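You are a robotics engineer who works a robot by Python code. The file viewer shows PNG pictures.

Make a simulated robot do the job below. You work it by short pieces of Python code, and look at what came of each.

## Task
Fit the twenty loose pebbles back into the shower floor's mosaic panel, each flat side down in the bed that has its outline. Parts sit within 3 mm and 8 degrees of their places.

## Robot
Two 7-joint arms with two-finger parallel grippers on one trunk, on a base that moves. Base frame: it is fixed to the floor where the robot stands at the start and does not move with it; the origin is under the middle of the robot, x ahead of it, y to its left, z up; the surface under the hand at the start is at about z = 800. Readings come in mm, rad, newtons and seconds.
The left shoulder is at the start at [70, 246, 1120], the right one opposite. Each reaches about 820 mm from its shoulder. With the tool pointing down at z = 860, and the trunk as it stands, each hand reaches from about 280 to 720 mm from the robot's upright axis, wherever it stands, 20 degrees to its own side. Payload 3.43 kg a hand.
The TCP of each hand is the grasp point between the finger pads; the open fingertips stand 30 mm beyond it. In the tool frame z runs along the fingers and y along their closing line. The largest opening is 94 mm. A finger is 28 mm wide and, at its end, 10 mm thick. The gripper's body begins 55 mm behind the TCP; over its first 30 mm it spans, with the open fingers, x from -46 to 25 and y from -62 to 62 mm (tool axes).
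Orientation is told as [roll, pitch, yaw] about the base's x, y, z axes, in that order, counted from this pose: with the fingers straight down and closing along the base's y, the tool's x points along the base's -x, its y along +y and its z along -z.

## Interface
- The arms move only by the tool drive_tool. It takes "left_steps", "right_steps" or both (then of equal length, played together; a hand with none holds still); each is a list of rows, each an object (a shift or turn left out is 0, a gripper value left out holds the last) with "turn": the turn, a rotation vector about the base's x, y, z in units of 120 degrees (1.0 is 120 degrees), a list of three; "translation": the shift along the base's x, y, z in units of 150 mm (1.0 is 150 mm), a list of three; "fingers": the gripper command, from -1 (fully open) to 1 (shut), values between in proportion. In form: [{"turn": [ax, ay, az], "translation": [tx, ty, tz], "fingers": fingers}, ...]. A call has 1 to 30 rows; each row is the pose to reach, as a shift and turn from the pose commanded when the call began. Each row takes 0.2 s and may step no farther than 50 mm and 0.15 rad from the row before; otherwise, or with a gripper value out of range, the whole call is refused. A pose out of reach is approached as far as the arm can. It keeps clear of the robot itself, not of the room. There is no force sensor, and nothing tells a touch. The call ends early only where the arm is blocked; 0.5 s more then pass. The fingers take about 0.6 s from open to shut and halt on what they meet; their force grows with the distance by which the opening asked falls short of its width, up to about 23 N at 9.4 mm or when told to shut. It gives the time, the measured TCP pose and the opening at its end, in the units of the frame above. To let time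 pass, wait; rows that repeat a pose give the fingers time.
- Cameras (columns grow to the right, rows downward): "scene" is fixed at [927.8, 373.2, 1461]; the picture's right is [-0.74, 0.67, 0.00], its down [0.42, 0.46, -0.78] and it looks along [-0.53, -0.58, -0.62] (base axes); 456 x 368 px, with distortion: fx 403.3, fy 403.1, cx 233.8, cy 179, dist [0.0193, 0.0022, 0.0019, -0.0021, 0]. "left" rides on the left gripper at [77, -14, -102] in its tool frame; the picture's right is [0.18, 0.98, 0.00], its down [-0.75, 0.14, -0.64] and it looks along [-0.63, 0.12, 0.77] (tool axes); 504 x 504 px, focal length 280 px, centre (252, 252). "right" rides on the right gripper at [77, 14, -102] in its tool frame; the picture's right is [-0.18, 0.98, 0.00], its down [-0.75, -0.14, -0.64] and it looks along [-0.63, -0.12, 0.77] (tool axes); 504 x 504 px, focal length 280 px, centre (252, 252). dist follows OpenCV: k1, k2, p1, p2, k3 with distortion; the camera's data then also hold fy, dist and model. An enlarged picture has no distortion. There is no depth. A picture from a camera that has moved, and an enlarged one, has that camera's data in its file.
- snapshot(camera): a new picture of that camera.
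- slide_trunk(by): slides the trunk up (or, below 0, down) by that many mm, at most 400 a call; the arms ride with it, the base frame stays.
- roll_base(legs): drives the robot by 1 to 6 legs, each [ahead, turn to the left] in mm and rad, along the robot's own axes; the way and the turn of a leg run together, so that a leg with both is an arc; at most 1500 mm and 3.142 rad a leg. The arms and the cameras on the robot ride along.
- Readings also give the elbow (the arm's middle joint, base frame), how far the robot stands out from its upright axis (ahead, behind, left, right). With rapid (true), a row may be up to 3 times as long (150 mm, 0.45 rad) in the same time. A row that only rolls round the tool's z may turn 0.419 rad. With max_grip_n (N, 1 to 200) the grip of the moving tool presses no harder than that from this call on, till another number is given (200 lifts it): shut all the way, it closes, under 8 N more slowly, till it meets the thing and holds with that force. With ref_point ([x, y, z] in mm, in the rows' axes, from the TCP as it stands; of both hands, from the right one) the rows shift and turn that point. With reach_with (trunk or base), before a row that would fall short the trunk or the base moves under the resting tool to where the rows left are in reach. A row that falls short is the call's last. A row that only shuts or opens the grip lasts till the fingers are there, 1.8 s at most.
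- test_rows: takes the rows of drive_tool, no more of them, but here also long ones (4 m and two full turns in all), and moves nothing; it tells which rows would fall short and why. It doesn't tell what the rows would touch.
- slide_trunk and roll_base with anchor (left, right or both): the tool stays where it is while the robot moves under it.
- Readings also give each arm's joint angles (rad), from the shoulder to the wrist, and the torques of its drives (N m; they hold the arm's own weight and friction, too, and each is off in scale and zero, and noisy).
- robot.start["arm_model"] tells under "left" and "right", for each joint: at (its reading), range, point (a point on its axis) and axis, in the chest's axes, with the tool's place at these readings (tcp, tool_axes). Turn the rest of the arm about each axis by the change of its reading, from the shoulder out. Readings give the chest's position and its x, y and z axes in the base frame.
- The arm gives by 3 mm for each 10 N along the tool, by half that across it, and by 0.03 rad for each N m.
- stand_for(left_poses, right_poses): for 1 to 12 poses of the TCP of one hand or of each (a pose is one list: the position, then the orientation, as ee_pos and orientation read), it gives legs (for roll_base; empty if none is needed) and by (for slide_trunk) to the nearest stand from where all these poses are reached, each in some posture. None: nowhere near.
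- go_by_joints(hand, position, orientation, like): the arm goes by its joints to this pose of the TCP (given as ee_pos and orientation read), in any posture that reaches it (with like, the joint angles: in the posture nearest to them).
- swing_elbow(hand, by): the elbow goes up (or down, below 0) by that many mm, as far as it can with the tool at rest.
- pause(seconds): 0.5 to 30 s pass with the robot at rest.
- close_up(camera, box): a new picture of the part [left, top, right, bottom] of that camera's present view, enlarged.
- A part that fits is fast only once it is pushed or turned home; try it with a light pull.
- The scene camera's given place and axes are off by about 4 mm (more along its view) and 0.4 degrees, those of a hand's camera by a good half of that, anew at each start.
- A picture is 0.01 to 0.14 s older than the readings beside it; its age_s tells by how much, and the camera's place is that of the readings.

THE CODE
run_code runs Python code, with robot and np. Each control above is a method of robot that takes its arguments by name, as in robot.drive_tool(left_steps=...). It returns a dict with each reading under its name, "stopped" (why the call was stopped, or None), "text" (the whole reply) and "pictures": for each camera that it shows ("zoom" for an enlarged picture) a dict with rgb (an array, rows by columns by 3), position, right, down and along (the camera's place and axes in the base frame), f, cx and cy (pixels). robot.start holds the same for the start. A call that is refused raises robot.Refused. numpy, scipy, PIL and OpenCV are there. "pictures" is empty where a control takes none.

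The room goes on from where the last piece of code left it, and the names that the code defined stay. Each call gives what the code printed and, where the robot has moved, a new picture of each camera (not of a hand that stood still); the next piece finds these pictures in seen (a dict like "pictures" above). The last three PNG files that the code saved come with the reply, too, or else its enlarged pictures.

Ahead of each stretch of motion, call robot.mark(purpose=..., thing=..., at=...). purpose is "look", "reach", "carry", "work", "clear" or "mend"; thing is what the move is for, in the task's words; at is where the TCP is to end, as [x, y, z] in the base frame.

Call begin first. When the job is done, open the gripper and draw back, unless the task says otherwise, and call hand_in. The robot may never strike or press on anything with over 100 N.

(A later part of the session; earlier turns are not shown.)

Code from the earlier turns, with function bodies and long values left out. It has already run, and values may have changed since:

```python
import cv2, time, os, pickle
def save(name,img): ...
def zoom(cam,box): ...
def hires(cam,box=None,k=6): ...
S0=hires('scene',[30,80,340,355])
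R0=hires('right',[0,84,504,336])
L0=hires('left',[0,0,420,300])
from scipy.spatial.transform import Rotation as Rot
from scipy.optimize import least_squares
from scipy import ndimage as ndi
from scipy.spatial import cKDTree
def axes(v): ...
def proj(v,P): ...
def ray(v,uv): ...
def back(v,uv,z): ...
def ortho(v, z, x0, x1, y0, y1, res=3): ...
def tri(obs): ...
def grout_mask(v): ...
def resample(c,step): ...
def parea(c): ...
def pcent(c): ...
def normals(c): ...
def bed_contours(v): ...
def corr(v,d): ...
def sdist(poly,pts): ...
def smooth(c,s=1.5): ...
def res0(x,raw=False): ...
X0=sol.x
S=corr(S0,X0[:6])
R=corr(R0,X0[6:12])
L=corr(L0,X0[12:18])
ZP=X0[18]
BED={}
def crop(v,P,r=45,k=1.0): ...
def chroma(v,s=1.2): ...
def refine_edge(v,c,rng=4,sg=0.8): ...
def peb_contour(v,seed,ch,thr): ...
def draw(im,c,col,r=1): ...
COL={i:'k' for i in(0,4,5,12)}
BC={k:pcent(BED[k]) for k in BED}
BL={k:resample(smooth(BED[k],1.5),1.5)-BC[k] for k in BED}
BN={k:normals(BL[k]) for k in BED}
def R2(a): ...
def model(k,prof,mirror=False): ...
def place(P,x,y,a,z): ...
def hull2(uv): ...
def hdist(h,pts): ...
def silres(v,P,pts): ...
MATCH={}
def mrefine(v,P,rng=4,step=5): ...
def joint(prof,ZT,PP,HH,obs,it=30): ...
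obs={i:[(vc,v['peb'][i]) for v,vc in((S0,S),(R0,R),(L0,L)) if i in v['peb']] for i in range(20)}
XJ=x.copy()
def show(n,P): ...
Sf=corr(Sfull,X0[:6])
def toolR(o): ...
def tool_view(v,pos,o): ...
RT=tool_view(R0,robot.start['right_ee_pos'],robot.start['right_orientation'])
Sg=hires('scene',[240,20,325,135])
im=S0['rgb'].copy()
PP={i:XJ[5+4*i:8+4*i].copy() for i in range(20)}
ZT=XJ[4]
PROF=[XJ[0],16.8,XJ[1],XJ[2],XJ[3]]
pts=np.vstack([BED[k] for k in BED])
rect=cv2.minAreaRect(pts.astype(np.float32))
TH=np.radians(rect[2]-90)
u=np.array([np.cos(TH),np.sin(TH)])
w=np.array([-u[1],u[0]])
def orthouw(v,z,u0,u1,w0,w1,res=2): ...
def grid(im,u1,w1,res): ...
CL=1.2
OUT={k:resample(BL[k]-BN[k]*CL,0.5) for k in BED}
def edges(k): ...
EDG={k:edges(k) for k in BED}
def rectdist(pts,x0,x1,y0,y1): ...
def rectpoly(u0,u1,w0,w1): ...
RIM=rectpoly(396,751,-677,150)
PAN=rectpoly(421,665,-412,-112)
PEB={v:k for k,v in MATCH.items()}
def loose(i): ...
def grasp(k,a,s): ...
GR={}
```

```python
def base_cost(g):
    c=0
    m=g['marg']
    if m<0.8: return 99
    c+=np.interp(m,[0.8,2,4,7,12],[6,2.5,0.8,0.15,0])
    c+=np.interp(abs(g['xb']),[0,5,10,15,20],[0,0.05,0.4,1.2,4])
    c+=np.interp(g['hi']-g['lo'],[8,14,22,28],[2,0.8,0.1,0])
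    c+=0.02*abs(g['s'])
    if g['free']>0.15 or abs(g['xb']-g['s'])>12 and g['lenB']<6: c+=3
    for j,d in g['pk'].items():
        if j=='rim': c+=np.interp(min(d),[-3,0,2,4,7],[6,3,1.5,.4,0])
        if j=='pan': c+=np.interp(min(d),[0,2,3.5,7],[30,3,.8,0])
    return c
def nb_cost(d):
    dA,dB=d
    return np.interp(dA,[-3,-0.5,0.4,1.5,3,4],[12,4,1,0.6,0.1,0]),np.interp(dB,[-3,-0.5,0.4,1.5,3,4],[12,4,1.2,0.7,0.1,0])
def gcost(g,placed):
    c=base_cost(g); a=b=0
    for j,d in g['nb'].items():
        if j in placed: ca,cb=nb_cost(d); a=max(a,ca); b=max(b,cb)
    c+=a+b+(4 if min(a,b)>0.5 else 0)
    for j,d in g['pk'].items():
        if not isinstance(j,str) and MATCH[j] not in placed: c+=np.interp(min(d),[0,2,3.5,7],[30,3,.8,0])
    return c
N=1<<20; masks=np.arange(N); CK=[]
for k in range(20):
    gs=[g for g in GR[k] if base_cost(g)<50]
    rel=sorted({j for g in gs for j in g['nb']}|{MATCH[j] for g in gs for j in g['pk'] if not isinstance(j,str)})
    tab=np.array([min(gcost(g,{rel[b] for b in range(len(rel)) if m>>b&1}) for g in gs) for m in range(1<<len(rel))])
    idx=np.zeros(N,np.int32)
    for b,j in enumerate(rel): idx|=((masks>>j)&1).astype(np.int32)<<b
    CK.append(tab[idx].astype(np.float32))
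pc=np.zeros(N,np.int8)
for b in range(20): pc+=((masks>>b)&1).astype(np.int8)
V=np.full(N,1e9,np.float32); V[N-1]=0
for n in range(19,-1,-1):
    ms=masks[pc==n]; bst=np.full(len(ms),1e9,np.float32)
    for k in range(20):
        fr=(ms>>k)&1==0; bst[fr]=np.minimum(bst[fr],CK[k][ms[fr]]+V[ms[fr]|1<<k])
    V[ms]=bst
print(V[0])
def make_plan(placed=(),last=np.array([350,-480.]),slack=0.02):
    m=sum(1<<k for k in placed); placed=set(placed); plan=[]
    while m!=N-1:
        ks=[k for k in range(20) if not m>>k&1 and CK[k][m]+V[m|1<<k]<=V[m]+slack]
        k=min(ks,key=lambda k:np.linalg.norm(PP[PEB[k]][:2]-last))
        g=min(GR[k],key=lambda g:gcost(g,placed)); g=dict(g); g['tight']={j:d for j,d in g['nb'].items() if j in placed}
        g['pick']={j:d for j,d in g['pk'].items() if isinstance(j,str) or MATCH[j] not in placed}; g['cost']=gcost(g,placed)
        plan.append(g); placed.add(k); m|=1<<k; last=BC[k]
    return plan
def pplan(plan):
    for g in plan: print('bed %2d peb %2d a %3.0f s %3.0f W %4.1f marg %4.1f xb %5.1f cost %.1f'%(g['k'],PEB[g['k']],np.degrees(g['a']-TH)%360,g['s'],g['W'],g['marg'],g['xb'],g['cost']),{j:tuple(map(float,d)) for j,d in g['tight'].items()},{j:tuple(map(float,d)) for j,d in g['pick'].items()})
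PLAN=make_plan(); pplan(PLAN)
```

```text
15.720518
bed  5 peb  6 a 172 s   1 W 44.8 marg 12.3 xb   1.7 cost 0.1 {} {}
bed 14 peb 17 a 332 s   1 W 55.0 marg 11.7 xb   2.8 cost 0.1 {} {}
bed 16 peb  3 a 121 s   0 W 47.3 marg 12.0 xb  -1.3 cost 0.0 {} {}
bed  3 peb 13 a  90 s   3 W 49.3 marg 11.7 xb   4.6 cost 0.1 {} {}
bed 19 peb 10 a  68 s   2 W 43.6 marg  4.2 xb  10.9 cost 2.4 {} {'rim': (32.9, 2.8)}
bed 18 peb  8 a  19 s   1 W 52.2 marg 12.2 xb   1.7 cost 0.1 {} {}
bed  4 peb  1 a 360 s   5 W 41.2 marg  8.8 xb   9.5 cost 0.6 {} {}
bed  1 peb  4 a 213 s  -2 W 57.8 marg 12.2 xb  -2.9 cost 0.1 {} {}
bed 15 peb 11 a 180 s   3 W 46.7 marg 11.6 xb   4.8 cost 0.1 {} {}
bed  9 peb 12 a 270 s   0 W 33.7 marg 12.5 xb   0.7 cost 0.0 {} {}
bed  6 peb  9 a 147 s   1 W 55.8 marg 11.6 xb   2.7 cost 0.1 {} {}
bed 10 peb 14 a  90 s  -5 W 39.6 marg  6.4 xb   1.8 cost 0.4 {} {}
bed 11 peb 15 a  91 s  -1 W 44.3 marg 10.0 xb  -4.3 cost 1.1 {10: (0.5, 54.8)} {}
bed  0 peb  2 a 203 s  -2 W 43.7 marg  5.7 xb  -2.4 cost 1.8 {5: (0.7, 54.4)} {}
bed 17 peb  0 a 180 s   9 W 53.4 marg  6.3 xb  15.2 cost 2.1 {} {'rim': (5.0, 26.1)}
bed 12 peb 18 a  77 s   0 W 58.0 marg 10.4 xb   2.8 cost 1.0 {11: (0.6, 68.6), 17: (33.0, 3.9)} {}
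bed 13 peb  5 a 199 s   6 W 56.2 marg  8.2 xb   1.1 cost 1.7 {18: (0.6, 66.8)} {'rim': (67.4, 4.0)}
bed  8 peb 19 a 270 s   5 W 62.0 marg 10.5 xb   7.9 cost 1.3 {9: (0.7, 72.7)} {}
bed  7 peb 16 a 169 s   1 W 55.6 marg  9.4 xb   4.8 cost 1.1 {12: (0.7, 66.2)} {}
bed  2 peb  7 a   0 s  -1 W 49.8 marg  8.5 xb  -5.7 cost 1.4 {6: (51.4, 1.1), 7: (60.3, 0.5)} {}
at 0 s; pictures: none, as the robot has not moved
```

```python
AM=robot.start['arm_model']
def fk(q,side='right'):
    m=AM[side]; Rm=np.eye(3); t=np.zeros(3); pts=[]
    for j in range(7):
        p=np.array(m['point'][j]); a=np.array(m['axis'][j]); a=a/np.linalg.norm(a)
        pts.append(Rm@p+t)
        Rj=Rot.from_rotvec(a*(q[j]-m['at'][j])).as_matrix()
        t=Rm@(p-Rj@p)+t; Rm=Rm@Rj
    return Rm@np.array(m['tcp'])+t, Rm@np.array(m['tool_axes']).T, np.array(pts)
def Rz(a): return Rot.from_euler('z',a).as_matrix()
RNG=np.array(AM['right']['range'])
def ik(P,yaw,stand,q0,wq=3.):
    bx,by,h,cz=stand; Pc=Rz(-h)@(np.array(P,float)-[bx,by,cz]); Rc=Rz(-h)@toolR([0,0,yaw])
    def f(q):
        p,Rm,pts=fk(q); return np.r_[p-Pc,300*Rot.from_matrix(Rm@Rc.T).as_rotvec(),0.02*wq*(q-q0)]
    so=least_squares(f,np.clip(q0,RNG[:,0]+.02,RNG[:,1]-.02),bounds=(RNG[:,0]+.01,RNG[:,1]-.01),max_nfev=60)
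    return so.x,np.linalg.norm(so.fun[:6]),fk(so.x)[2][3]
q0=np.array(AM['right']['at'])
for stand in([33,-107,0.39,1120],[33,-107,0.39,1200],[40,-130,0.25,1160],[30,-80,0.45,1160]):
    print(stand,'u',round(np.array(stand[:2])@u))
    for n,P in [('p%d'%i,PP[i][:2]) for i in(0,4,10,19,15,13)]+[('b%d'%k,BC[k]) for k in(0,4,15,17,19)]:
        q=q0.copy(); p0=Rz(stand[2])@fk(q0)[0]+[stand[0],stand[1],stand[3]]
        for s in np.linspace(0.2,1,5): q,e,el=ik(p0+(np.r_[P,842]-p0)*s,stand[2]*(1-s),stand,q)
        print('  ',n,np.round(q,2),round(e,1),np.round(el))
```

```text
[33, -107, 0.39, 1120] u 50
   p0 [ 0.69  2.45  1.36  1.86 -0.71 -0.83 -0.36] 0.0 [ -65. -454.  153.]
   p4 [ 2.16  1.74  0.85  1.04 -1.07 -1.68  0.23] 0.0 [  57. -535.  -32.]
   p10 [ 1.5   1.3   1.41  1.56 -1.11 -1.6   1.13] 0.0 [ 176. -517.  -12.]
   p19 [ 1.39  0.4   1.63  0.94 -1.15 -1.76  1.47] 0.0 [ 344. -332.  -48.]
   p15 [ 1.39  0.51  1.51  1.85 -1.21 -1.78  2.3 ] 0.0 [ 333. -361.  -50.]
   p13 [ 1.42  0.97  1.44  2.26 -1.28 -1.71  2.23] 0.0 [ 256. -468.  -33.]
   b0 [ 1.46  1.23  1.45  1.85 -1.18 -1.63  1.51] 0.0 [ 195. -508.  -17.]
   b4 [ 1.86  1.85  1.09  1.87 -1.2  -1.68  0.96] 0.0 [  23. -532.  -28.]
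   b15 [ 2.35  1.23  0.42  2.48 -1.37 -1.35  1.92] 0.0 [ 165. -515.   56.]
   b17 [ 2.57  2.56  0.49  2.5  -1.17 -2.69  1.77] 18.5 [ -35. -418. -210.]
   b19 [ 1.77  2.49  1.12  2.49 -1.36 -1.81  1.01] 0.0 [-138. -442.  -54.]
[33, -107, 0.39, 1200] u 50
   p0 [ 1.58  2.53  1.09  1.75 -1.31 -1.31  0.01] 0.0 [-151. -434.  -16.]
   p4 [ 2.07  1.5   0.32  0.89 -0.67 -1.22 -0.07] 0.0 [ 109. -534.  -11.]
   p10 [ 1.4   1.21  1.31  1.45 -1.2  -1.35  1.02] 0.0 [ 195. -507.  -30.]
   p19 [ 1.28  0.31  1.59  0.76 -1.25 -1.57  1.32] 0.0 [ 343. -307.  -81.]
   p15 [ 1.25  0.47  1.44  1.75 -1.42 -1.63  2.21] 0.0 [ 326. -351.  -89.]
   p13 [ 1.29  0.91  1.32  2.15 -1.54 -1.53  2.16] 0.0 [ 262. -456.  -62.]
   b0 [ 1.37  1.15  1.34  1.74 -1.34 -1.39  1.42] 0.0 [ 211. -498.  -36.]
   b4 [ 1.82  1.74  0.88  1.77 -1.33 -1.35  0.84] 0.0 [  49. -535.  -25.]
   b15 [ 1.4   1.31  1.12  2.35 -1.66 -1.4   1.93] 0.0 [ 167. -519.  -29.]
   b17 [ 1.79  1.91  0.71  2.44 -1.73 -1.45  1.47] 0.0 [  -1. -526.  -38.]
   b19 [ 1.84  2.45  0.82  2.36 -1.66 -1.6   0.92] 0.0 [-127. -447.  -75.]
[40, -130, 0.25, 1160] u 60
   p0 [ 1.95  2.56  1.15  1.94 -1.37 -1.82  0.29] 0.0 [-135. -429.  -96.]
   p4 [ 1.7   1.46  0.99  1.07 -0.93 -1.4   0.21] 0.0 [ 129. -531.   -9.]
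   p10 [ 1.37  0.98  1.49  1.4  -1.18 -1.56  1.14] 0.0 [ 251. -471.  -39.]
   p19 [ 1.35 -0.18  1.66  0.19 -1.25 -1.64  1.12] 3.9 [ 343. -166.  -59.]
   p15 [ 1.3   0.22  1.49  1.59 -1.3  -1.74  2.19] 0.0 [ 348. -279.  -78.]
   p13 [ 1.32  0.66  1.43  2.05 -1.37 -1.69  2.19] 0.0 [ 308. -400.  -65.]
   b0 [ 1.35  0.9   1.49  1.66 -1.26 -1.6   1.51] 0.0 [ 268. -454.  -46.]
   b4 [ 1.58  1.5   1.2   1.8  -1.24 -1.44  0.98] 0.0 [ 117. -533.  -10.]
   b15 [ 1.37  1.06  1.33  2.3  -1.45 -1.59  2.02] 0.0 [ 232. -484.  -40.]
   b17 [ 1.56  1.55  1.08  2.45 -1.54 -1.49  1.65] 0.0 [ 102. -535.  -14.]
   b19 [ 1.9   2.16  0.82  2.44 -1.53 -1.71  1.16] 0.0 [ -58. -499.  -65.]
[30, -80, 0.45, 1160] u 43
   p0 [ 1.14  2.46  1.16  1.67 -0.95 -1.04 -0.26] 0.0 [-125. -449.   76.]
   p4 [ 2.7   1.88  0.55  0.79 -1.3  -1.73  0.07] 0.0 [  62. -527.  -76.]
   p10 [ 1.53  1.4   1.26  1.53 -1.15 -1.44  0.99] 0.0 [ 145. -527.  -12.]
   p19 [ 1.34  0.58  1.58  1.07 -1.19 -1.64  1.44] 0.0 [ 321. -381.  -59.]
   p15 [ 1.33  0.67  1.45  1.95 -1.34 -1.67  2.27] 0.0 [ 307. -403.  -61.]
   p13 [ 1.39  1.14  1.32  2.31 -1.46 -1.57  2.15] 0.0 [ 214. -496.  -35.]
   b0 [ 1.48  1.36  1.3   1.86 -1.27 -1.47  1.39] 0.0 [ 157. -523.  -15.]
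   b4 [ 2.04  2.    0.91  1.79 -1.31 -1.67  0.83] 0.0 [ -11. -519.  -61.]
   b15 [ 2.61  2.1   0.1   2.48 -1.54 -2.03  1.84] 0.0 [  23. -498. -138.]
   b17 [ 2.19  2.56  0.67  2.5  -1.55 -2.1   1.31] 3.5 [-105. -421. -153.]
   b19 [ 1.61  2.54  1.09  2.38 -1.49 -1.52  0.79] 0.0 [-154. -431.  -22.]
at 0 s; pictures: none, as the robot has not moved
```

```python
for n,p in(('doorframe',(675,277)),('shoe',(790,278)),('bucket',(570,232)),('cab',(330,303)),('thing',(1350,575))):
    show(n,back(Sf,np.array(p,float)/1.5,0))
STAND=[*(58*u-101*w),0.44,1215]; print(STAND)
Q7={}
for n,P in [(('p',i),PP[i][:2]) for i in range(20)]+[(('b',k),BC[k]) for k in range(20)]:
    q=q0.copy(); p0=Rz(STAND[2])@fk(q0)[0]+[STAND[0],STAND[1],STAND[3]]
    for s in np.linspace(0.25,1,4): q,e,el=ik(p0+(np.r_[P,845]-p0)*s,STAND[2]*(1-s),STAND,q)
    Q7[n]=q[6]; print(n,np.round(q,2),round(e,1),np.round(el))
```

```text
doorframe [ -994. -1820.     0.] u,w [ -687. -1956.]
shoe [-1213. -1616.     0.] u,w [ -936. -1791.]
bucket [ -957. -2217.     0.] u,w [ -586. -2343.]
cab [ -256. -2287.     0.] u,w [  117. -2299.]
thing [-1128.   -87.     0.] u,w [-1099.  -268.]
[np.float64(40.908539308326766), np.float64(-109.04811512199136), 0.44, 1215]
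('p', 0) [ 1.3   2.46  1.02  1.73 -1.17 -0.97 -0.15] 0.0 [-136. -447.   41.]
('p', 1) [ 1.41  2.54  1.03  2.01 -1.43 -1.1   0.22] 0.0 [-155. -430.   21.]
('p', 2) [ 1.94  2.56  1.04  1.81 -1.47 -1.61  0.3 ] 0.0 [-136. -427.  -96.]
('p', 3) [ 2.4   2.38  1.    1.4  -1.54 -1.86  0.23] 0.0 [ -49. -464. -152.]
('p', 4) [ 2.59  1.92  0.46  0.93 -1.29 -1.56  0.11] 0.0 [  47. -523.  -88.]
('p', 5) [ 2.1   1.76  0.62  1.27 -1.16 -1.34  0.37] 0.0 [  49. -533.  -40.]
('p', 6) [ 2.29  2.34  0.86  1.66 -1.5  -1.79  0.52] 0.0 [ -57. -469. -137.]
('p', 7) [ 2.11  2.53  0.93  1.94 -1.54 -1.77  0.57] 0.0 [-113. -431. -130.]
('p', 8) [ 1.52  2.56  0.97  2.22 -1.6  -1.24  0.53] 0.0 [-158. -426.   -5.]
('p', 9) [ 1.66  1.57  0.95  1.44 -1.16 -1.23  0.64] 0.0 [  96. -535.  -15.]
('p', 10) [ 1.4   1.3   1.26  1.51 -1.23 -1.29  1.03] 0.0 [ 172. -517.  -26.]
('p', 11) [ 1.31  1.04  1.41  1.46 -1.27 -1.39  1.28] 0.0 [ 234. -482.  -48.]
('p', 12) [ 1.31  1.1   1.32  2.01 -1.5  -1.41  1.83] 0.0 [ 219. -491.  -47.]
('p', 13) [ 1.27  0.96  1.29  2.18 -1.6  -1.49  2.2 ] 0.0 [ 249. -466.  -64.]
('p', 14) [ 1.26  0.78  1.43  1.8  -1.44 -1.51  1.96] 0.0 [ 283. -429.  -74.]
('p', 15) [ 1.24  0.52  1.42  1.79 -1.46 -1.59  2.24] 0.0 [ 319. -365.  -91.]
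('p', 16) [ 1.23  0.5   1.5   1.51 -1.39 -1.58  1.97] 0.0 [ 323. -358.  -90.]
('p', 17) [ 1.28  0.84  1.46  1.5  -1.33 -1.47  1.57] 0.0 [ 275. -442.  -65.]
('p', 18) [ 1.25  0.47  1.54  1.21 -1.33 -1.56  1.68] 0.0 [ 328. -349.  -87.]
('p', 19) [ 1.26  0.43  1.57  0.91 -1.26 -1.54  1.39] 0.0 [ 332. -341.  -84.]
('b', 0) [ 1.37  1.22  1.29  1.8  -1.38 -1.34  1.44] 0.0 [ 191. -509.  -33.]
('b', 1) [ 1.44  1.38  1.19  1.87 -1.4  -1.29  1.34] 0.0 [ 150. -525.  -22.]
('b', 2) [ 1.56  1.54  1.06  1.88 -1.4  -1.26  1.18] 0.0 [ 103. -535.  -15.]
('b', 3) [ 1.72  1.7   0.91  1.86 -1.39 -1.28  1.01] 0.0 [  59. -536.  -20.]
('b', 4) [ 1.93  1.88  0.78  1.8  -1.4  -1.38  0.84] 0.0 [  13. -528.  -44.]
('b', 5) [ 1.4   1.32  1.21  2.   -1.48 -1.32  1.56] 0.0 [ 164. -520.  -27.]
('b', 6) [ 1.53  1.54  1.05  2.08 -1.51 -1.28  1.41] 0.0 [ 105. -534.  -16.]
('b', 7) [ 1.71  1.74  0.87  2.12 -1.55 -1.31  1.28] 0.0 [  46. -535.  -22.]
('b', 8) [ 1.88  1.94  0.78  2.04 -1.51 -1.41  1.05] 0.0 [  -5. -523.  -46.]
('b', 9) [ 1.99  2.15  0.79  1.98 -1.51 -1.53  0.87] 0.0 [ -49. -500.  -76.]
('b', 10) [ 1.39  1.34  1.16  2.19 -1.59 -1.34  1.76] 0.0 [ 160. -521.  -28.]
('b', 11) [ 1.5   1.51  1.03  2.22 -1.61 -1.3   1.61] 0.0 [ 111. -534.  -18.]
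('b', 12) [ 1.73  1.79  0.78  2.3  -1.67 -1.34  1.44] 0.0 [  30. -533.  -28.]
('b', 13) [ 1.89  2.12  0.72  2.26 -1.65 -1.49  1.17] 0.0 [ -52. -503.  -63.]
('b', 14) [ 1.92  2.32  0.8   2.19 -1.61 -1.56  0.93] 0.0 [ -93. -473.  -81.]
('b', 15) [ 1.84  1.26  0.59  2.38 -1.75 -1.21  2.  ] 0.0 [ 178. -516.    5.]
('b', 16) [ 1.56  1.6   0.87  2.41 -1.77 -1.32  1.75] 0.0 [  82. -536.  -19.]
('b', 17) [ 2.23  2.56  0.41  2.45 -1.83 -1.95  1.29] 0.0 [ -98. -416. -166.]
('b', 18) [ 1.8   2.36  0.73  2.41 -1.77 -1.51  1.1 ] 0.0 [-112. -464.  -64.]
('b', 19) [ 1.7   2.49  0.84  2.36 -1.73 -1.44  0.87] 0.0 [-142. -440.  -49.]
at 0 s; pictures: none, as the robot has not moved
```

```python
B=54.5*u-90*w; d=B-np.array([-0.9,2.1]); h=np.arctan2(d[1],d[0]); print(B,h,np.linalg.norm(d))
tcp_end=Rz(0.40)@np.array([301.5,-449.8,1185])+[*B,0]
robot.mark(purpose='reach',thing='loose pebbles and mosaic panel',at=[float(a) for a in tcp_end])
r=robot.slide_trunk(by=115); print(r['stopped'])
r=robot.roll_base(legs=[[0,float(h)],[float(np.linalg.norm(d)),0],[0,float(0.40-h)]]); print(r['text'])
LAST=r
```

```text
[ 39.2329 -97.627 ] -1.1881985860014528 107.49940739200575
None
t: 9.8
left_ee_pos: [449.7, 4.6, 1232.9]
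left_orientation: [-0.002, 0.0, 0.384]
left_gripper_width: 93.9
left_joint angles: [2.32, 0.117, 1.286, 1.489, 1.761, 1.808, -2.473]
left_joint torques: [13.77, 3.95, 5.34, -7.34, 0.02, 0.13, 0.06]
left_elbow: [212.0, 241.5, 1427.1]
right_ee_pos: [486.5, -402.8, 1185.5]
right_orientation: [-0.003, -0.002, 0.385]
right_gripper_width: 93.9
right_joint angles: [1.758, 1.876, 1.876, 2.203, -0.223, -2.637, 1.466]
right_joint torques: [3.89, -1.97, 7.04, -1.5, 0.09, -0.14, -0.05]
right_elbow: [246.9, -588.1, 1231.3]
trunk travel left (down, up): [-815.0, 25.0]
robot x, y, heading: [37.8, -99.0, 0.384]
stands out: [480.0, 272.0, 318.0, 595.0]
chest position: [39.0, -100.9, 1234.6]
chest axes: [[0.9276, 0.3735, -0.0004], [-0.3735, 0.9276, -0.0001], [0.0003, 0.0002, 1.0]]
at 10 s; pictures: scene, right, left
```

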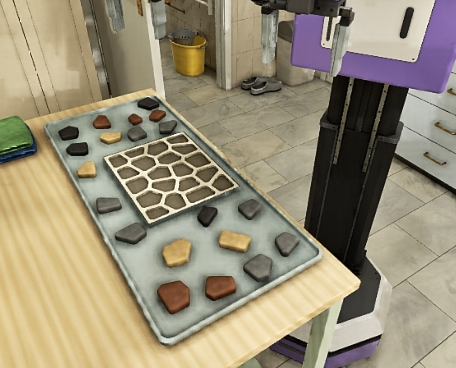

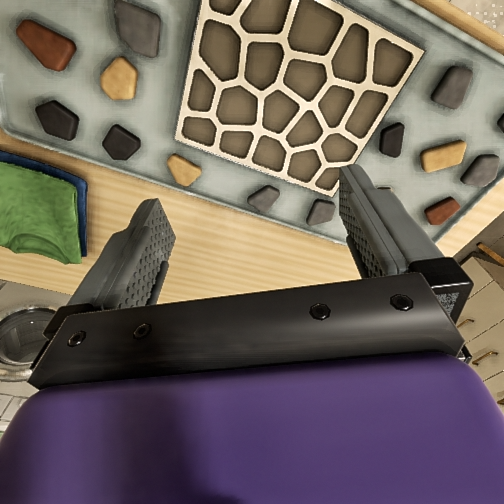

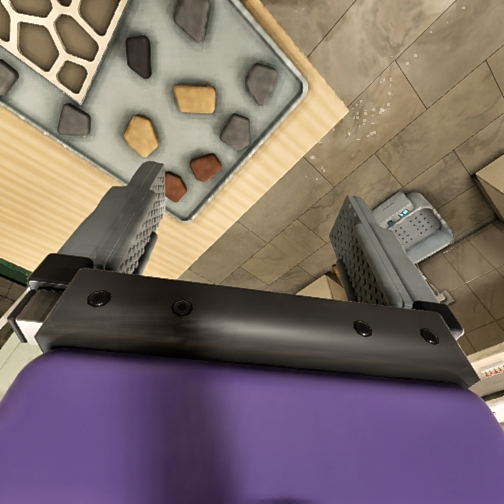

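```python
print(LAST.keys())
R1=hires('right',[0,0,504,252]); L1=hires('left',[0,0,336,252])
for v,rd,sd in((R0,robot.start,'right'),(R1,LAST,'right'),(L0,robot.start,'left'),(L1,LAST,'left')):
    v['ee']=np.array(rd[sd+'_ee_pos']); v['ori']=np.array(rd[sd+'_orientation'])
    tv=tool_view(v,v['ee'],v['ori']); print(sd,{k:tv[k] for k in('position','right','down','along')})
    p,Rm,_=fk(np.array(rd[sd+'_joint angles']),sd); CA=np.array(rd['chest axes']).T
    print('  fk',CA@p+rd['chest position'],v['ee'])
for v,dd in((R1,X0[6:12]),(L1,X0[12:18])):
    v['bc']=bed_contours(v); v['beds']={}; vc=corr(v,dd); o=[]
    for c in v['bc']:
        p=pcent(back(vc,c,ZP)[:,:2]); k=min(BC,key=lambda k:np.linalg.norm(BC[k]-p))
        if np.linalg.norm(BC[k]-p)<20: v['beds'][k]=c; o.append((k,np.round(p-BC[k],1).tolist()))
    print(o)
save('a.png',R1['rgb'])
```

```text
dict_keys(['stopped', 'text', 't', 'left_ee_pos', 'left_orientation', 'left_gripper_width', 'left_joint angles', 'left_joint torques', 'left_elbow', 'right_ee_pos', 'right_orientation', 'right_gripper_width', 'right_joint angles', 'right_joint torques', 'right_elbow', 'trunk travel left (down, up)', 'robot x, y, heading', 'stands out', 'chest position', 'chest axes', 'pictures'])
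right {'position': array([  76.8731,   12.5508, -101.6022]), 'right': array([-0.1834,  0.983 , -0.0019]), 'down': array([-0.7534, -0.1417, -0.6422]), 'along': array([-0.6315, -0.1163,  0.7666])}
  fk [ 301.4126 -447.7566 1071.2591] [ 301.5 -447.7 1070.4]
right {'position': array([  79.3918,   15.225 , -101.4051]), 'right': array([-0.186 ,  0.9826, -0.0005]), 'down': array([-0.7533, -0.1429, -0.642 ]), 'along': array([-0.6309, -0.1191,  0.7667])}
  fk [ 485.9631 -403.1942 1185.5421] [ 486.5 -402.8 1185.5]
left {'position': array([  75.8302,  -15.0484, -101.1   ]), 'right': array([0.1851, 0.9827, 0.0006]), 'down': array([-0.7535,  0.1423, -0.6419]), 'along': array([-0.6308,  0.1183,  0.7668])}
  fk [ 420.513   -56.8686 1118.622 ] [ 419.6  -57.8 1117.7]
left {'position': array([  77.3794,  -16.0681, -100.6681]), 'right': array([0.1845, 0.9828, 0.    ]), 'down': array([-0.7535,  0.1416, -0.6421]), 'along': array([-0.6311,  0.1185,  0.7667])}
  fk [ 450.2313    3.5942 1232.2623] [ 449.7    4.6 1232.9]
[(14, [-1.5, 0.1]), (15, [-1.0, -0.6]), (12, [-1.4, -0.4]), (9, [-1.7, -0.0]), (11, [-1.2, -0.6]), (8, [-1.7, -0.2]), (7, [-1.6, -0.4]), (10, [-1.1, -0.6]), (6, [-1.4, -0.5]), (4, [-1.8, -0.2]), (3, [-1.7, -0.3]), (5, [-1.3, -0.7]), (2, [-1.6, -0.4]), (1, [-1.5, -0.5])]
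[(5, [-0.0, -1.0]), (1, [-0.2, -0.9]), (0, [-0.2, -1.2])]
at 10 s; pictures: none, as the robot has not moved
```

```python
def orth(A): U,_,Vt=np.linalg.svd(A); return U@Vt
MP={'right':np.array([77.,14,-102]),'left':np.array([77.,-14,-102])}
MA={'right':orth(np.array([[-0.1847,0.9828,0],[-0.7534,-0.1420,-0.642],[-0.631,-0.1184,0.7667]]))}
MA['left']=orth(MA['right']*np.array([[-1,1,-1],[1,-1,1],[1,-1,1]]))
def tcp_read(rd,pic=None,sd='right'):
    """best reading of the TCP: mean of the pose reading, the joint model and the picture's place"""
    p1=np.array(rd[sd+'_ee_pos']); R1_=toolR(rd[sd+'_orientation'])
    p,Rm,_=fk(np.array(rd[sd+'_joint angles']),sd); CA=np.array(rd['chest axes']).T
    ps=[p1]; Rs=[R1_]
    if pic is not None:
        R3=axes(pic).T@MA[sd]; ps.append(pic['position']-R3@MP[sd]); Rs.append(R3)
    return np.mean(ps,0),orth(np.mean(Rs,0))
for v,rd,sd in((R0,robot.start,'right'),(R1,LAST,'right'),(L0,robot.start,'left'),(L1,LAST,'left')):
    v['tp'],v['tR']=tcp_read(rd,v,sd)
def mount(dm,sd='right'):
    return corr(dict(position=MP[sd],right=MA[sd][0],down=MA[sd][1],along=MA[sd][2]),dm)
def cam_at(v,tp,tR,mt):
    w_=dict(v); w_['position']=tp+tR@mt['position']
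    for k in('right','down','along'): w_[k]=tR@mt[k]
    return w_
FC=[((1,-47),(949,683)),((-1,-47),(1056,920)),((1,47),(2036,496)),((-1,47),(2033,787.5))]
HV=[R0,R1,L0,L1]
def views_from(x):
    out=[corr(S0,x[:6])]
    for j,v in enumerate(HV):
        e=x[20+6*j:26+6*j]; mt=mount(x[6:12] if v['cam']=='right' else x[12:18],v['cam'])
        out.append(cam_at(v,v['tp']+e[:3],Rot.from_rotvec(e[3:]).as_matrix()@v['tR'],mt))
    return out
def res1(x,raw=False):
    vs=views_from(x); z=x[18]
    ref={k:smooth(back(vs[0],c,z)[:,:2],1) for k,c in S0['beds'].items()}
    out=[np.concatenate([sdist(ref[k],back(v,c[::6],z)[:,:2]) for k,c in v['beds'].items()]) for v in vs[1:]]
    tv=cam_at(R0,np.zeros(3),np.eye(3),mount(x[6:12]))
    fr=np.concatenate([proj(tv,np.array([sx*x[19],y,30.]))-p for (sx,y),p in FC])
    if raw: return out,fr
    sig=np.r_[3,3,5,[0.005]*3,[2]*3,[0.003]*3,[2]*3,[0.003]*3]
    return np.r_[np.concatenate([o-o.mean() for o in out])/0.3,fr/4,x[:18]/sig,(x[19]-13.8)/0.4,x[20:]/np.tile([.7]*3+[.001]*3,4)]
x0=np.r_[X0[:18],ZP,13.8,np.zeros(24)]
sol=least_squares(res1,x0,x_scale=np.r_[np.tile([1]*3+[.002]*3,3),1,1,np.tile([1]*3+[.002]*3,4)])
X1=sol.x; print(X1[:18].reshape(3,6),X1[18:20]); print(X1[20:].reshape(4,6))
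o,fr=res1(X1,True); print([(round(a.mean(),2),round(a.std(),2)) for a in o],fr)
print(np.sqrt(np.diag(np.linalg.inv(sol.jac.T@sol.jac)))[:20]); print(mount(X1[6:12]))
```

```text
[[-0.6218  1.3225 10.7799 -0.0056  0.0045 -0.0044]
 [ 1.7663  0.0344 -0.0288 -0.     -0.0017 -0.0042]
 [-0.3107 -0.411   0.4715 -0.0034 -0.0014 -0.    ]] [816.6551  13.7662]
[[-0.0406 -0.3201 -0.1149  0.0001 -0.0009 -0.0004]
 [ 0.2275  0.5699  0.38   -0.0007  0.0008  0.0003]
 [ 0.1979 -0.4412 -0.2462 -0.0002 -0.0006 -0.0003]
 [-0.3289  0.3029  0.1693  0.0001  0.0003  0.0002]]
[(np.float64(0.07), np.float64(0.12)), (np.float64(0.05), np.float64(0.15)), (np.float64(0.08), np.float64(0.13)), (np.float64(0.03), np.float64(0.09))] [-0.8232 -0.8947  2.2412  6.9814 -0.0053  0.4549 -1.1433 -7.4   ]
[1.4328 1.2606 2.3519 0.0002 0.0012 0.0009 0.2568 0.244  0.5262 0.0009 0.0012 0.0012 1.0199 0.9198 0.9354 0.0011 0.0014 0.0014 1.2364 0.1839]
{'position': array([  76.6659,   15.7345, -102.0445]), 'right': array([-0.1827,  0.9832,  0.0038]), 'down': array([-0.7542, -0.1377, -0.642 ]), 'along': array([-0.6307, -0.1202,  0.7667])}
at 10 s; pictures: none, as the robot has not moved
```

```python
VS=views_from(X1); S,R,Rb,L,Lb=VS; ZP=X1[18]; MT=mount(X1[6:12]); oldBC=dict(BC)
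for k in range(20):
    ref=resample(smooth(back(S,S0['beds'][k],ZP)[:,:2],1),0.7)
    if parea(ref)<0: ref=ref[::-1]
    n=normals(ref); acc=np.zeros(len(ref)); ww=0.6
    for v in VS[1:]:
        if k in v['beds']:
            o=resample(smooth(back(v,v['beds'][k],ZP)[:,:2],1),0.3); acc+=-sdist(o,ref); ww+=1
    BED[k]=resample(smooth(ref+n*(acc/ww)[:,None],1),0.7)
BC={k:pcent(BED[k]) for k in BED}; BL={k:resample(smooth(BED[k],1),1.5)-BC[k] for k in BED}; BN={k:normals(BL[k]) for k in BED}
sh=np.mean([BC[k]-oldBC[k] for k in BC],0); print(sh, np.median([cKDTree(BED[a]).query(BED[a+1])[0].min() for a in(0,1,2,3,5,6,7,8)]))
pts=np.vstack([BED[k] for k in BED]); rect=cv2.minAreaRect(pts.astype(np.float32)); print(rect)
VIS={0:range(20),1:(0,1,6,7,8,12),2:(3,4,5,6,9,10,11,12,13,14,18),3:(13,14,15,16,17,18,19),4:(11,12,14,15,16,17,18)}
obs={i:[(vc,v['peb'][i]) for v,vc in((S0,S),(R0,R),(L0,L)) if i in v['peb']] for i in range(20)}
x,rm=joint(PROF,ZT+0.5,PP,[16.8]*20,obs)
for it,rng in enumerate((6,3)):
    PP={i:x[5+4*i:8+4*i].copy() for i in range(20)}; HH=[16.8]*20
    obs={i:[(VS[j],mrefine(VS[j],place(model(MATCH[i],[x[0],np.median(x[8::4]),*x[1:4]]),*PP[i],x[4]),rng)) for j in VIS if i in VIS[j]] for i in range(20)}
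    x,rm=joint([x[0],16.8,*x[1:4]],x[4],PP,HH,obs)
print(x[:5],ZP-x[4]); print(np.c_[x[5:].reshape(20,4),rm,[len(obs[i]) for i in range(20)]]); XJ=x.copy()
```

```text
[-1.1592  1.0311] 8.240346248005217
((491.4534912109375, -346.8107604980469), (282.0223388671875, 224.28228759765625), 80.7003402709961)
[  0.9314  10.0932   5.033    1.8198 802.0823] 14.572827713438869
[[ 326.4567 -695.5051    0.2615   16.9285    0.1614    2.    ]
 [ 347.6186 -612.6803    2.0836   16.8804    0.1029    2.    ]
 [ 412.1283 -638.2752    1.8082   16.8219    0.0632    1.    ]
 [ 496.0633 -689.3211    0.9333   17.2316    0.0942    2.    ]
 [ 596.715  -697.7675    1.3612   17.0139    0.093     2.    ]
 [ 614.3772 -602.4017    5.6642   17.1516    0.0969    2.    ]
 [ 518.7322 -595.1725    1.121    17.2318    0.122     3.    ]
 [ 452.4498 -564.2309    3.1767   16.9762    0.0889    2.    ]
 [ 363.6699 -534.2741    4.2648   17.0319    0.0785    2.    ]
 [ 640.7341 -495.3184    4.7944   18.2496    0.1422    2.    ]
 [ 666.532  -343.3056    2.9219   17.4579    0.0931    2.    ]
 [ 673.9982 -225.8581    1.691    17.2085    0.0892    3.    ]
 [ 518.1498 -159.553     3.6939   17.1244    0.1009    4.    ]
 [ 429.9247 -111.1225    4.7734   17.1962    0.1197    3.    ]
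 [ 524.7517  -61.5169    2.2545   17.0834    0.1288    4.    ]
 [ 447.0262   17.6153    0.3253   17.0218    0.1498    3.    ]
 [ 534.723    23.563     3.5442   17.2817    0.1504    3.    ]
 [ 633.1403 -117.3457    2.9635   17.399     0.0951    3.    ]
 [ 623.2998    5.5039    4.3525   17.1174    0.1133    4.    ]
 [ 698.3927  -35.6232    5.9666   17.0152    0.0956    2.    ]]
at 10 s; pictures: none, as the robot has not moved
```

```python
PP={i:XJ[5+4*i:8+4*i].copy() for i in range(20)}; ZT=XJ[4]; PROF=[XJ[0],17.1,XJ[1],XJ[2],XJ[3]]
CL=1.0; OUT={k:resample(BL[k]-BN[k]*CL,0.5) for k in BED}; EDG={k:edges(k) for k in BED}
RIM=rectpoly(395.5,748.5,-674.5,149.5); PAN=rectpoly(420,663,-410,-111)
def wrap(a): return (a+np.pi)%(2*np.pi)-np.pi
P2=[];placed=set()
for g in PLAN:
    k=g['k']; a=min((e[0] for e in EDG[k]),key=lambda e:abs(wrap(e-g['a'])))
    g=grasp(k,a,g['s']); g['tight']={j:d for j,d in g['nb'].items() if j in placed}
    g['pick']={j:d for j,d in g['pk'].items() if isinstance(j,str) or MATCH[j] not in placed}; g['cost']=gcost(g,placed); P2.append(g); placed.add(k)
PLAN=P2; pplan(PLAN)
def yaw_plan(plan,y0):
    st=[(0,y0,[])]
    for g in plan:
        i=PEB[g['k']]; new=[]
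        for f in(0,1):
            for m1 in(-1,0,1):
                for m2 in(-1,0,1):
                    yp=wrap(g['a']+PP[i][2]-np.pi/2+f*np.pi)+2*np.pi*m1; yb=wrap(g['a']-np.pi/2+f*np.pi)+2*np.pi*m2
                    qa,qb=Q7['p',i]-yp,Q7['b',g['k']]-yb
                    if max(abs(qa),abs(qb))>2.55: continue
                    c,_,h=min(((c+abs(yp-y)+abs(yb-yp)+3*max(0,max(abs(qa),abs(qb))-2.1),y,h) for c,y,h in st),key=lambda t:t[0])
                    new.append((c,yb,h+[(f,yp,yb,qa,qb)]))
        st=new
    return min(st,key=lambda t:t[0])
c,_,h=yaw_plan(PLAN,0.385); print(c)
for g,(f,yp,yb,qa,qb) in zip(PLAN,h):
    g.update(f=f,yp=yp,yb=yb); print(g['k'],f,np.round([yp,yb,qa,qb],2))
```

```text
bed  5 peb  6 a 172 s   1 W 45.3 marg 12.4 xb   1.8 cost 0.1 {} {}
bed 14 peb 17 a 332 s   1 W 55.2 marg 11.2 xb   3.1 cost 0.1 {} {}
bed 16 peb  3 a 121 s   0 W 47.5 marg 12.2 xb  -1.2 cost 0.0 {} {}
bed  3 peb 13 a  90 s   3 W 49.5 marg 11.6 xb   4.7 cost 0.1 {} {}
bed 19 peb 10 a  68 s   2 W 43.9 marg  4.6 xb  10.8 cost 2.5 {} {'rim': (32.6, 2.4)}
bed 18 peb  8 a  19 s   1 W 52.3 marg 12.2 xb   1.8 cost 0.1 {19: (36.0, 4.0)} {}
bed  4 peb  1 a   0 s   5 W 41.5 marg  8.8 xb   9.3 cost 0.6 {} {}
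bed  1 peb  4 a 213 s  -2 W 57.9 marg 12.5 xb  -2.6 cost 0.1 {} {}
bed 15 peb 11 a 180 s   3 W 46.9 marg 11.4 xb   5.1 cost 0.2 {} {}
bed  9 peb 12 a 270 s   0 W 33.9 marg 12.5 xb   0.7 cost 0.3 {} {'pan': (43.4, 6.0)}
bed  6 peb  9 a 147 s   1 W 55.8 marg 11.2 xb   2.8 cost 0.1 {} {}
bed 10 peb 14 a  90 s  -5 W 39.8 marg  6.0 xb   2.4 cost 0.5 {} {}
bed 11 peb 15 a  91 s  -1 W 44.5 marg  9.9 xb  -4.5 cost 2.2 {10: (0.1, 54.7)} {}
bed  0 peb  2 a 203 s  -2 W 44.0 marg  5.7 xb  -2.3 cost 2.6 {5: (0.2, 54.2)} {}
bed 17 peb  0 a 180 s   9 W 53.6 marg  6.5 xb  15.0 cost 2.0 {} {'rim': (4.4, 26.1)}
bed 12 peb 18 a  77 s   0 W 58.2 marg 10.3 xb   2.9 cost 1.8 {11: (0.2, 68.4), 17: (32.7, 3.6)} {}
bed 13 peb  5 a 199 s   6 W 56.4 marg  7.8 xb   0.7 cost 3.1 {18: (0.1, 66.5)} {'rim': (66.9, 3.3)}
bed  8 peb 19 a 270 s   5 W 62.1 marg 10.4 xb   7.9 cost 2.1 {9: (0.2, 72.4)} {}
bed  7 peb 16 a 169 s   1 W 55.8 marg  9.7 xb   4.7 cost 1.8 {12: (0.2, 66.0)} {}
bed  2 peb  7 a   0 s  -1 W 50.0 marg  8.6 xb  -5.5 cost 2.4 {6: (51.0, 0.7), 7: (60.0, 0.1)} {}
Traceback (most recent call last):
  File "code25", line 26, in <module>
    c,_,h=yaw_plan(PLAN,0.385); print(c)
          ~~~~~~~~^^^^^^^^^^^^
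  File "code25", line 22, in yaw_plan
    c,_,h=min(((c+abs(yp-y)+abs(yb-yp)+3*max(0,max(abs(qa),abs(qb))-2.1),y,h) for c,y,h in st),key=lambda t:t[0])
          ~~~^^^^^^^^^^^^^^^^^^^^^^^^^^^^^^^^^^^^^^^^^^^^^^^^^^^^^^^^^^^^^^^^^^^^^^^^^^^^^^^^^^^^^^^^^^^^^^^^^^^^
ValueError: min() iterable argument is empty
at 10 s; pictures: none, as the robot has not moved
```

```python
def yaw_plan(plan,y0,lim=2.95):
    st=[(0,y0,[])]
    for g in plan:
        i=PEB[g['k']]; new=[]
        for f in(0,1):
            for m1 in(-1,0,1):
                for m2 in(-1,0,1):
                    yp=wrap(g['a']+PP[i][2]-np.pi/2+f*np.pi)+2*np.pi*m1; yb=wrap(g['a']-np.pi/2+f*np.pi)+2*np.pi*m2
                    qa,qb=Q7['p',i]-yp,Q7['b',g['k']]-yb
                    if max(abs(qa),abs(qb))>lim: continue
                    c,_,h=min(((c+abs(yp-y)+abs(yb-yp)+8*max(0,max(abs(qa),abs(qb))-2.2),y,h) for c,y,h in st),key=lambda t:t[0])
                    new.append((c,yb,h+[(f,yp,yb,qa,qb)]))
        st=new
    return min(st,key=lambda t:t[0])
c,_,h=yaw_plan(PLAN,0.385); print(c)
for g,(f,yp,yb,qa,qb) in zip(PLAN,h):
    g.update(f=f,yp=yp,yb=yb); print(g['k'],PEB[g['k']],f,np.round([yp,yb,qa,qb],2))
```

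```text
82.20155861428142
5 6 0 [ 2.39  1.27 -1.87  0.29]
14 17 1 [ 3.88  0.92 -2.31  0.02]
16 3 0 [ 1.32  0.38 -1.09  1.36]
3 13 1 [ 1.47  2.98  0.73 -1.96]
19 10 0 [ 2.38 -0.54 -1.36  1.41]
18 8 1 [-0.28  1.74  0.81 -0.64]
4 1 0 [ 0.35 -1.73 -0.13  2.57]
1 4 1 [ 0.21 -1.15 -0.1   2.5 ]
15 11 0 [ 3.1   1.41 -1.82  0.59]
9 12 1 [ 3.53 -0.16 -1.7   1.04]
6 9 0 [-0.66  0.82  1.3   0.59]
10 14 0 [ 2.09 -0.16 -0.13  1.93]
11 15 0 [ 0.17 -0.15  2.07  1.77]
0 2 1 [ 0.48 -1.33 -0.18  2.77]
17 0 0 [ 1.67  1.4  -1.81 -0.11]
12 18 1 [ 0.83  2.76  0.85 -1.32]
13 5 0 [ 1.12  1.74 -0.76 -0.57]
8 19 0 [ 2.66  2.98 -1.27 -1.92]
7 16 0 [ 4.76  1.22 -2.79  0.06]
2 7 1 [-1.7   1.41  2.26 -0.23]
at 10 s; pictures: none, as the robot has not moved
```

```python
CMD=dict(p=R1['tp']+X1[26:29],R=Rot.from_rotvec(X1[29:32]).as_matrix()@R1['tR'],yaw=0.385,open=94.)
LOG=[]
def fcmd(o): return float(np.clip(1-2*o/94.,-1,1))
def sstep(t): t=np.clip(t,0,1); return t*t*(3-2*t)
def to_rows(poses,tilt=None):
    """poses: (p, yaw, opening); tilt: small rotation put on the upright tool"""
    rows=[]; y0=CMD['yaw']; T=np.eye(3) if tilt is None else Rot.from_rotvec(tilt).as_matrix()
    T0=Rot.from_matrix(CMD['R']@toolR([0,0,y0]).T); T1=Rot.from_matrix(T); n=len(poses); Rl=None
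    for j,(p,y,o) in enumerate(poses):
        s=(j+1)/n; Tj=Rot.from_rotvec(T0.as_rotvec()*(1-s)+T1.as_rotvec()*s).as_matrix(); Rl=Tj@toolR([0,0,y])
        rv=Rot.from_matrix(Rl@CMD['R'].T).as_rotvec(); dy=y-y0
        if abs(rv[2]-dy)>1: nr=np.linalg.norm(rv); rv=rv/nr*(nr-2*np.pi)
        rows.append(dict(turn=(rv/np.radians(120)).tolist(),translation=((np.array(p)-CMD['p'])/150).tolist(),fingers=fcmd(o)))
    return rows,Rl
def go(poses,tilt=None,**kw):
    global LAST
    rows,Rl=to_rows(poses,tilt); r=robot.drive_tool(right_steps=rows,**kw); LAST=r
    CMD.update(p=np.array(poses[-1][0],float),yaw=poses[-1][1],open=poses[-1][2],R=Rl)
    e=np.array(r['right_ee_pos'])-CMD['p']
    LOG.append((dict(CMD),{k:r[k] for k in r if k not in('pictures','text')}))
    print('t',r['t'],'rows',len(rows),'stopped',r['stopped'],'read-cmd',np.round(e,1),'ori',r['right_orientation'],'w',r['right_gripper_width'],'q',np.round(r['right_joint angles'],2),'elbow',np.round(r['right_elbow']),'chest z',r['chest position'][2])
    if r['stopped'] or np.linalg.norm(e)>5: print(r['text']); raise RuntimeError('move fell short')
    return r
def transit(p1,y1,o1,zt=None,up=0,down=0,p0=None,y0=None,o0=None,vmax=42.,wmax=0.14,nmin=3):
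    """flowing path: rises to zt, crosses while turning and opening, sinks to p1"""
    p0=np.array(CMD['p'] if p0 is None else p0,float); y0=CMD['yaw'] if y0 is None else y0; o0=CMD['open'] if o0 is None else o0; p1=np.array(p1,float)
    D=np.linalg.norm((p1-p0)[:2] if zt else p1-p0); n=int(max(nmin,np.ceil(D/vmax)+2,np.ceil(abs(y1-y0)/wmax)+2))
    v=np.minimum(1,np.minimum(np.arange(1,n+1),np.arange(n,0,-1))/2.6); s=np.cumsum(v)/v.sum(); out=[]
    if zt is None: return [(p0+(p1-p0)*a,y0+(y1-y0)*a,o0+(o1-o0)*a) for a in s]
    zc0=max(p0[2],zt-12); zc1=max(p1[2],zt-12)
    for j in range(up): out.append((np.r_[p0[:2],p0[2]+(zc0-p0[2])*((j+1)/up)**1.5],y0,o0))
    for j,a in enumerate(s):
        z=zt if 0<j<n-2 else (zt-3 if j<n-1 else zc1)
        out.append((np.r_[p0[:2]+(p1-p0)[:2]*a,z],y0+(y1-y0)*a,o0+(o1-o0)*a))
    for j in range(down): out.append((np.r_[p1[:2],p1[2]+(zc1-p1[2])*(1-(j+1)/down)**1.6],y1,o1))
    return out
TIP=7.0
def grip_xy(g,c,th):
    n=np.array([np.cos(g['a']+th),np.sin(g['a']+th)]); t=np.array([-n[1],n[0]])
    return np.array(c)+g['s']*t+(g['yA']+g['yB'])/2*n
def pre_open(g):
    cl=min([min(d) for d in g['pick'].values()]+[9]); return g['W']+2*float(np.clip(cl-1.5,2.0,7))
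g=PLAN[0]; i=PEB[g['k']]
ps=transit(np.r_[grip_xy(g,PP[i][:2],PP[i][2]),864],g['yp'],pre_open(g)); rows,_=to_rows(ps); n=len(ps)
sL=sstep(np.arange(1,n+1)/n); lrows=[dict(translation=(np.array([-120,195,0])*a/150).tolist()) for a in sL]
print(n,robot.test_rows(right_steps=rows,left_steps=lrows)['text'])
```

```text
17 every row is in reach
at 10 s; pictures: scene
```

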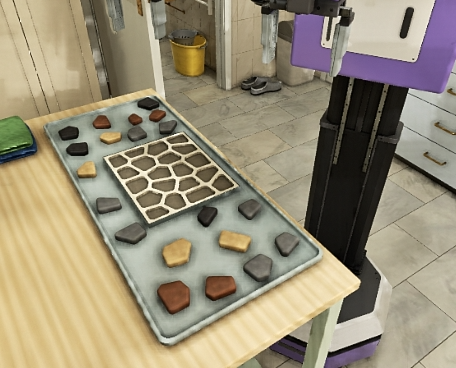

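```python
def mark(purpose,thing,at): robot.mark(purpose=purpose,thing=thing,at=[round(float(a),1) for a in at])
CN={'k':'black','r':'red','y':'yellow','g':'grey'}
def nm(g): return CN[COL[PEB[g['k']]]]+' pebble'
mark('reach',nm(g),ps[-1][0])
r=go(ps,left_steps=lrows)
```

```text
t 13.8 rows 17 stopped None read-cmd [-1.1  0.1 -2.8] ori [0.004, -0.006, 2.388] w 59.9 q [ 2.47  2.32  0.76  1.62 -1.54 -1.87 -1.85] elbow [ 192. -545. 1078.] chest z 1234.2
at 14 s; pictures: scene, right, left
```

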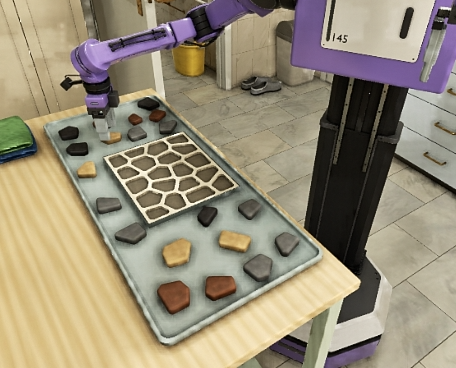

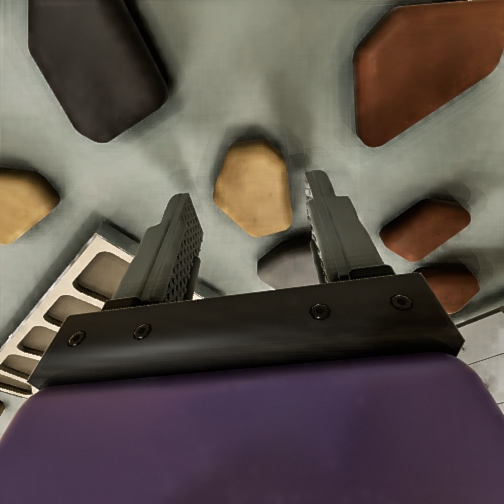

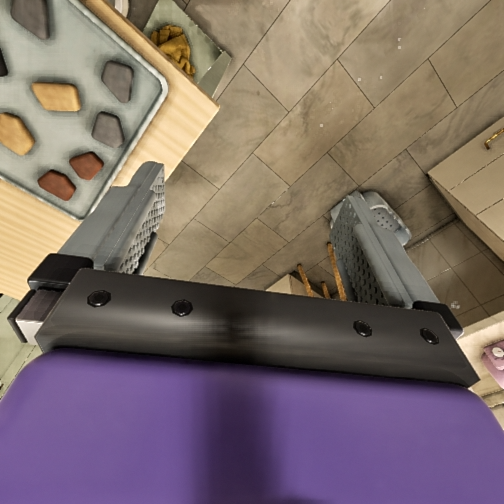

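```python
def boxpts(x0,x1,y0,y1,z0,z1): return np.array([[x,y,z] for x in(x0,x1) for y in(y0,y1) for z in(z0,z1)],float)
def finger_boxes(o):
    B=[]
    for s in(1,-1):
        B+=[boxpts(-14.5,14.5,s*(o/2-0.6),s*(o/2+10.5),30.5,5),boxpts(-14.5,14.5,s*(o/2-3.5),s*(o/2+17),10,-45),boxpts(-18,18,s*(o/2),s*(o/2+21),-40,-56)]
    return B+[boxpts(-25,22,-66,66,-54,-75)]
def hand_occ(v,o):
    tv=cam_at(v,np.zeros(3),np.eye(3),MT)
    return [hull2(proj(tv,b)) for b in finger_boxes(o)]
def visible(v,uv,occ,marg):
    H,W=v['rgb'].shape[:2]
    ok=(uv[:,0]>marg)&(uv[:,1]>marg)&(uv[:,0]<W-1-marg)&(uv[:,1]<H-1-marg)
    if v['cam']=='right':
        k=v['f']/280.5; x=(uv[:,0]-v['cx'])/k+252; y=(uv[:,1]-v['cy'])/k+252
        ok&=y<312-(x-65)*0.123
    for h in occ:
        if ok.any(): ok[ok]&=hdist(h,uv[ok])>marg
    return ok
def profiles(v,uv,nn,rng):
    if 'bl' not in v: v['bl']=cv2.GaussianBlur(v['rgb'].astype(np.float32),(0,0),0.8)
    s=np.arange(-rng,rng+.01,0.5); P=(uv[:,None]+nn[:,None]*s[None,:,None]).astype(np.float32)
    return s,cv2.remap(v['bl'],P[...,0],P[...,1],cv2.INTER_LINEAR,borderMode=cv2.BORDER_REPLICATE)
def peak(s,d):
    i=d.argmax(1); ok=(i>0)&(i<len(s)-1); j=np.clip(i,1,len(s)-2); a=np.arange(len(d))
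    den=d[a,j-1]-2*d[a,j]+d[a,j+1]; off=np.where(den<0,0.5*(d[a,j-1]-d[a,j+1])/np.minimum(den,-1e-9),0)
    return s[j]+0.5*np.clip(off,-1,1),ok,d[a,j]
def find_peb_edges(v,P,occ,rmm,col=None):
    dep=np.dot(P.mean(0)-v['position'],v['along']); k=v['f']/dep
    h=resample(hull2(proj(v,P)),max(3,1.0*k)); nn=normals(h); ok=visible(v,h,occ,max(3,(rmm*0.7+0.5)*k))
    if ok.sum()<5: return np.zeros((0,2))
    h,nn=h[ok],nn[ok]; s,pr=profiles(v,h,nn,max(3,rmm*k))
    gr=np.gradient(pr,axis=1); d=np.linalg.norm(gr,axis=2)
    ch=gr-gr.mean(2,keepdims=True); d=d+2*np.linalg.norm(ch,axis=2)
    off,ok,st=peak(s,ndi.gaussian_filter1d(d,1,axis=1)); ok&=st>1.0
    return (h+nn*off[:,None])[ok]
def find_bed_edges(v,k,occ,rmm):
    P=np.c_[BED[k][::2],np.full(len(BED[k][::2]),ZP)]; dep=(P-v['position'])@v['along']
    if dep.min()<30: return np.zeros((0,2))
    kk=v['f']/dep.mean(); h=proj(v,P); nn=normals(h); ok=visible(v,h,occ,max(3,(rmm*0.7+0.7)*kk))
    if ok.sum()<5: return np.zeros((0,2))
    h,nn=h[ok],nn[ok]; s,pr=profiles(v,h,nn,max(4,rmm*kk)); gy=pr[...,1:].mean(2)
    out=np.concatenate([gy[:,6:],np.repeat(gy[:,-1:],6,1)],1); top=np.percentile(gy,95)
    d=ndi.gaussian_filter1d(np.gradient(gy,axis=1),1,axis=1)*np.clip((out/top-0.55)/0.2,0,1)
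    off,ok,st=peak(s,d); ok&=st>3
    return (h+nn*off[:,None])[ok]
BEDF={k:resample(BED[k],0.3) for k in BED}; BEDT={k:cKDTree(BEDF[k]) for k in BED}; BEDN={k:normals(smooth(BEDF[k],3)) for k in BED}
def bedres(v,k,pts):
    p=back(v,pts,ZP)[:,:2]; i=BEDT[k].query(p)[1]; return np.sum((p-BEDF[k][i])*BEDN[k][i],1)
STATE={i:('loose',*PP[i]) for i in range(20)}; ZB=ZP-6
def peb_pts(i):
    s=STATE[i]; return place(model(MATCH[i],PROF),s[1],s[2],s[3],ZT if s[0]=='loose' else ZB)
def shot(k=3,box=(0,0,504,330)):
    v=hires('right',list(box),k); v['tp'],v['tR']=tcp_read(LAST,v); v['o']=LAST['right_gripper_width']; v['cmd']=dict(CMD); return v
def inview(v,P):
    d=(P-v['position'])@v['along']
    if d.min()<30: return False
    uv=proj(v,P[::10]); H,W=v['rgb'].shape[:2]
    return ((uv[:,0]>0)&(uv[:,0]<W)&(uv[:,1]>0)&(uv[:,1]<H)).any()
OFF=np.zeros(3)
def locate(v,use_peb=True,held=None,rngs=(3,1.5,0.8),sp=1.5,start=None):
    """true TCP pose from the beds (and loose pebbles) in view"""
    tp0,tR0=v['tp']+OFF,v['tR']; x=np.zeros(6) if start is None else start
    def cam(x): return cam_at(v,tp0+x[:3],Rot.from_rotvec(x[3:]).as_matrix()@tR0,MT)
    occ0=hand_occ(v,v['o'])
    if held is not None: occ0.append(hull2(proj(cam_at(v,np.zeros(3),np.eye(3),MT),held)))
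    for rmm in rngs:
        c=cam(x); PB={i:peb_pts(i) for i in STATE if STATE[i][0]!='held'}; PB={i:P for i,P in PB.items() if inview(c,P)}
        HU={i:hull2(proj(c,P)) for i,P in PB.items()}
        ep={i:find_peb_edges(c,P,occ0+[h for j,h in HU.items() if j!=i],rmm) for i,P in PB.items() if use_peb and STATE[i][0]=='loose' and np.linalg.norm(P[0]-c['position'])<330}
        eb={k:find_bed_edges(c,k,occ0+list(HU.values()),rmm) for k in BED if np.linalg.norm(BC[k]-c['position'][:2])<300 and STATE[PEB[k]][0]!='set'}
        v['bl']=c.get('bl',v.get('bl')) if 'bl' in c else cv2.GaussianBlur(v['rgb'].astype(np.float32),(0,0),0.8)
        ep={i:e for i,e in ep.items() if len(e)>4}; eb={i:e for i,e in eb.items() if len(e)>4}
        def f(x):
            c=cam(x); return np.concatenate([silres(c,PB[i],e)/0.5 for i,e in ep.items()]+[bedres(c,k,e)/0.2 for k,e in eb.items()]+[x[:3]/sp*2,x[3:]/0.0015*2])
        so=least_squares(f,x,x_scale=[1]*3+[.003]*3,loss='soft_l1',f_scale=1.0 if rmm<2 else 3); x=so.x
    c=cam(x); v['loc']=(tp0+x[:3],Rot.from_rotvec(x[3:]).as_matrix()@tR0); v['ep'],v['eb']=ep,eb; v['x']=x
    rp=np.concatenate([silres(c,PB[i],e) for i,e in ep.items()]+[[]]); rb=np.concatenate([bedres(c,k,e) for k,e in eb.items()]+[[]])
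    md=lambda r:(len(r),round(float(np.median(r)),2),round(float(np.median(np.abs(r))),2)) if len(r) else None
    print(' loc',np.round(v['loc'][0],2),'-cmd',np.round(v['loc'][0]-v['cmd']['p'],2),'-read',np.round(v['loc'][0]-v['tp'],2),'rot-cmd',np.round(Rot.from_matrix(v['loc'][1]@v['cmd']['R'].T).as_rotvec(),4),'peb',md(rp),'bed',md(rb))
    return c
def overlay(v,c,extra=(),pts=()):
    im=v['rgb'].copy()
    for h in hand_occ(v,v['o'])[:4]: cv2.polylines(im,[(h*8).astype(np.int32)],True,(255,0,255),1,cv2.LINE_AA,3)
    for P in [peb_pts(i) for i in v.get('ep',{})]+list(extra): cv2.polylines(im,[(hull2(proj(c,P))*8).astype(np.int32)],True,(0,255,0),1,cv2.LINE_AA,3)
    for e in list(v.get('ep',{}).values())+list(v.get('eb',{}).values())+list(pts): draw(im,e,(0,0,255),1)
    return im
v=shot(); c=locate(v); save('a.png',overlay(v,c)); VIEWS=[v]
```

```text
loc [ 522.12 -594.58  860.74] -cmd [ 0.77 -0.73 -3.26] -read [ 2.58  0.29 -0.67] rot-cmd [ 0.0012  0.0067 -0.0089] peb (462, 0.13, 0.3) bed (78, -0.02, 0.09)
at 14 s; pictures: a.png
```

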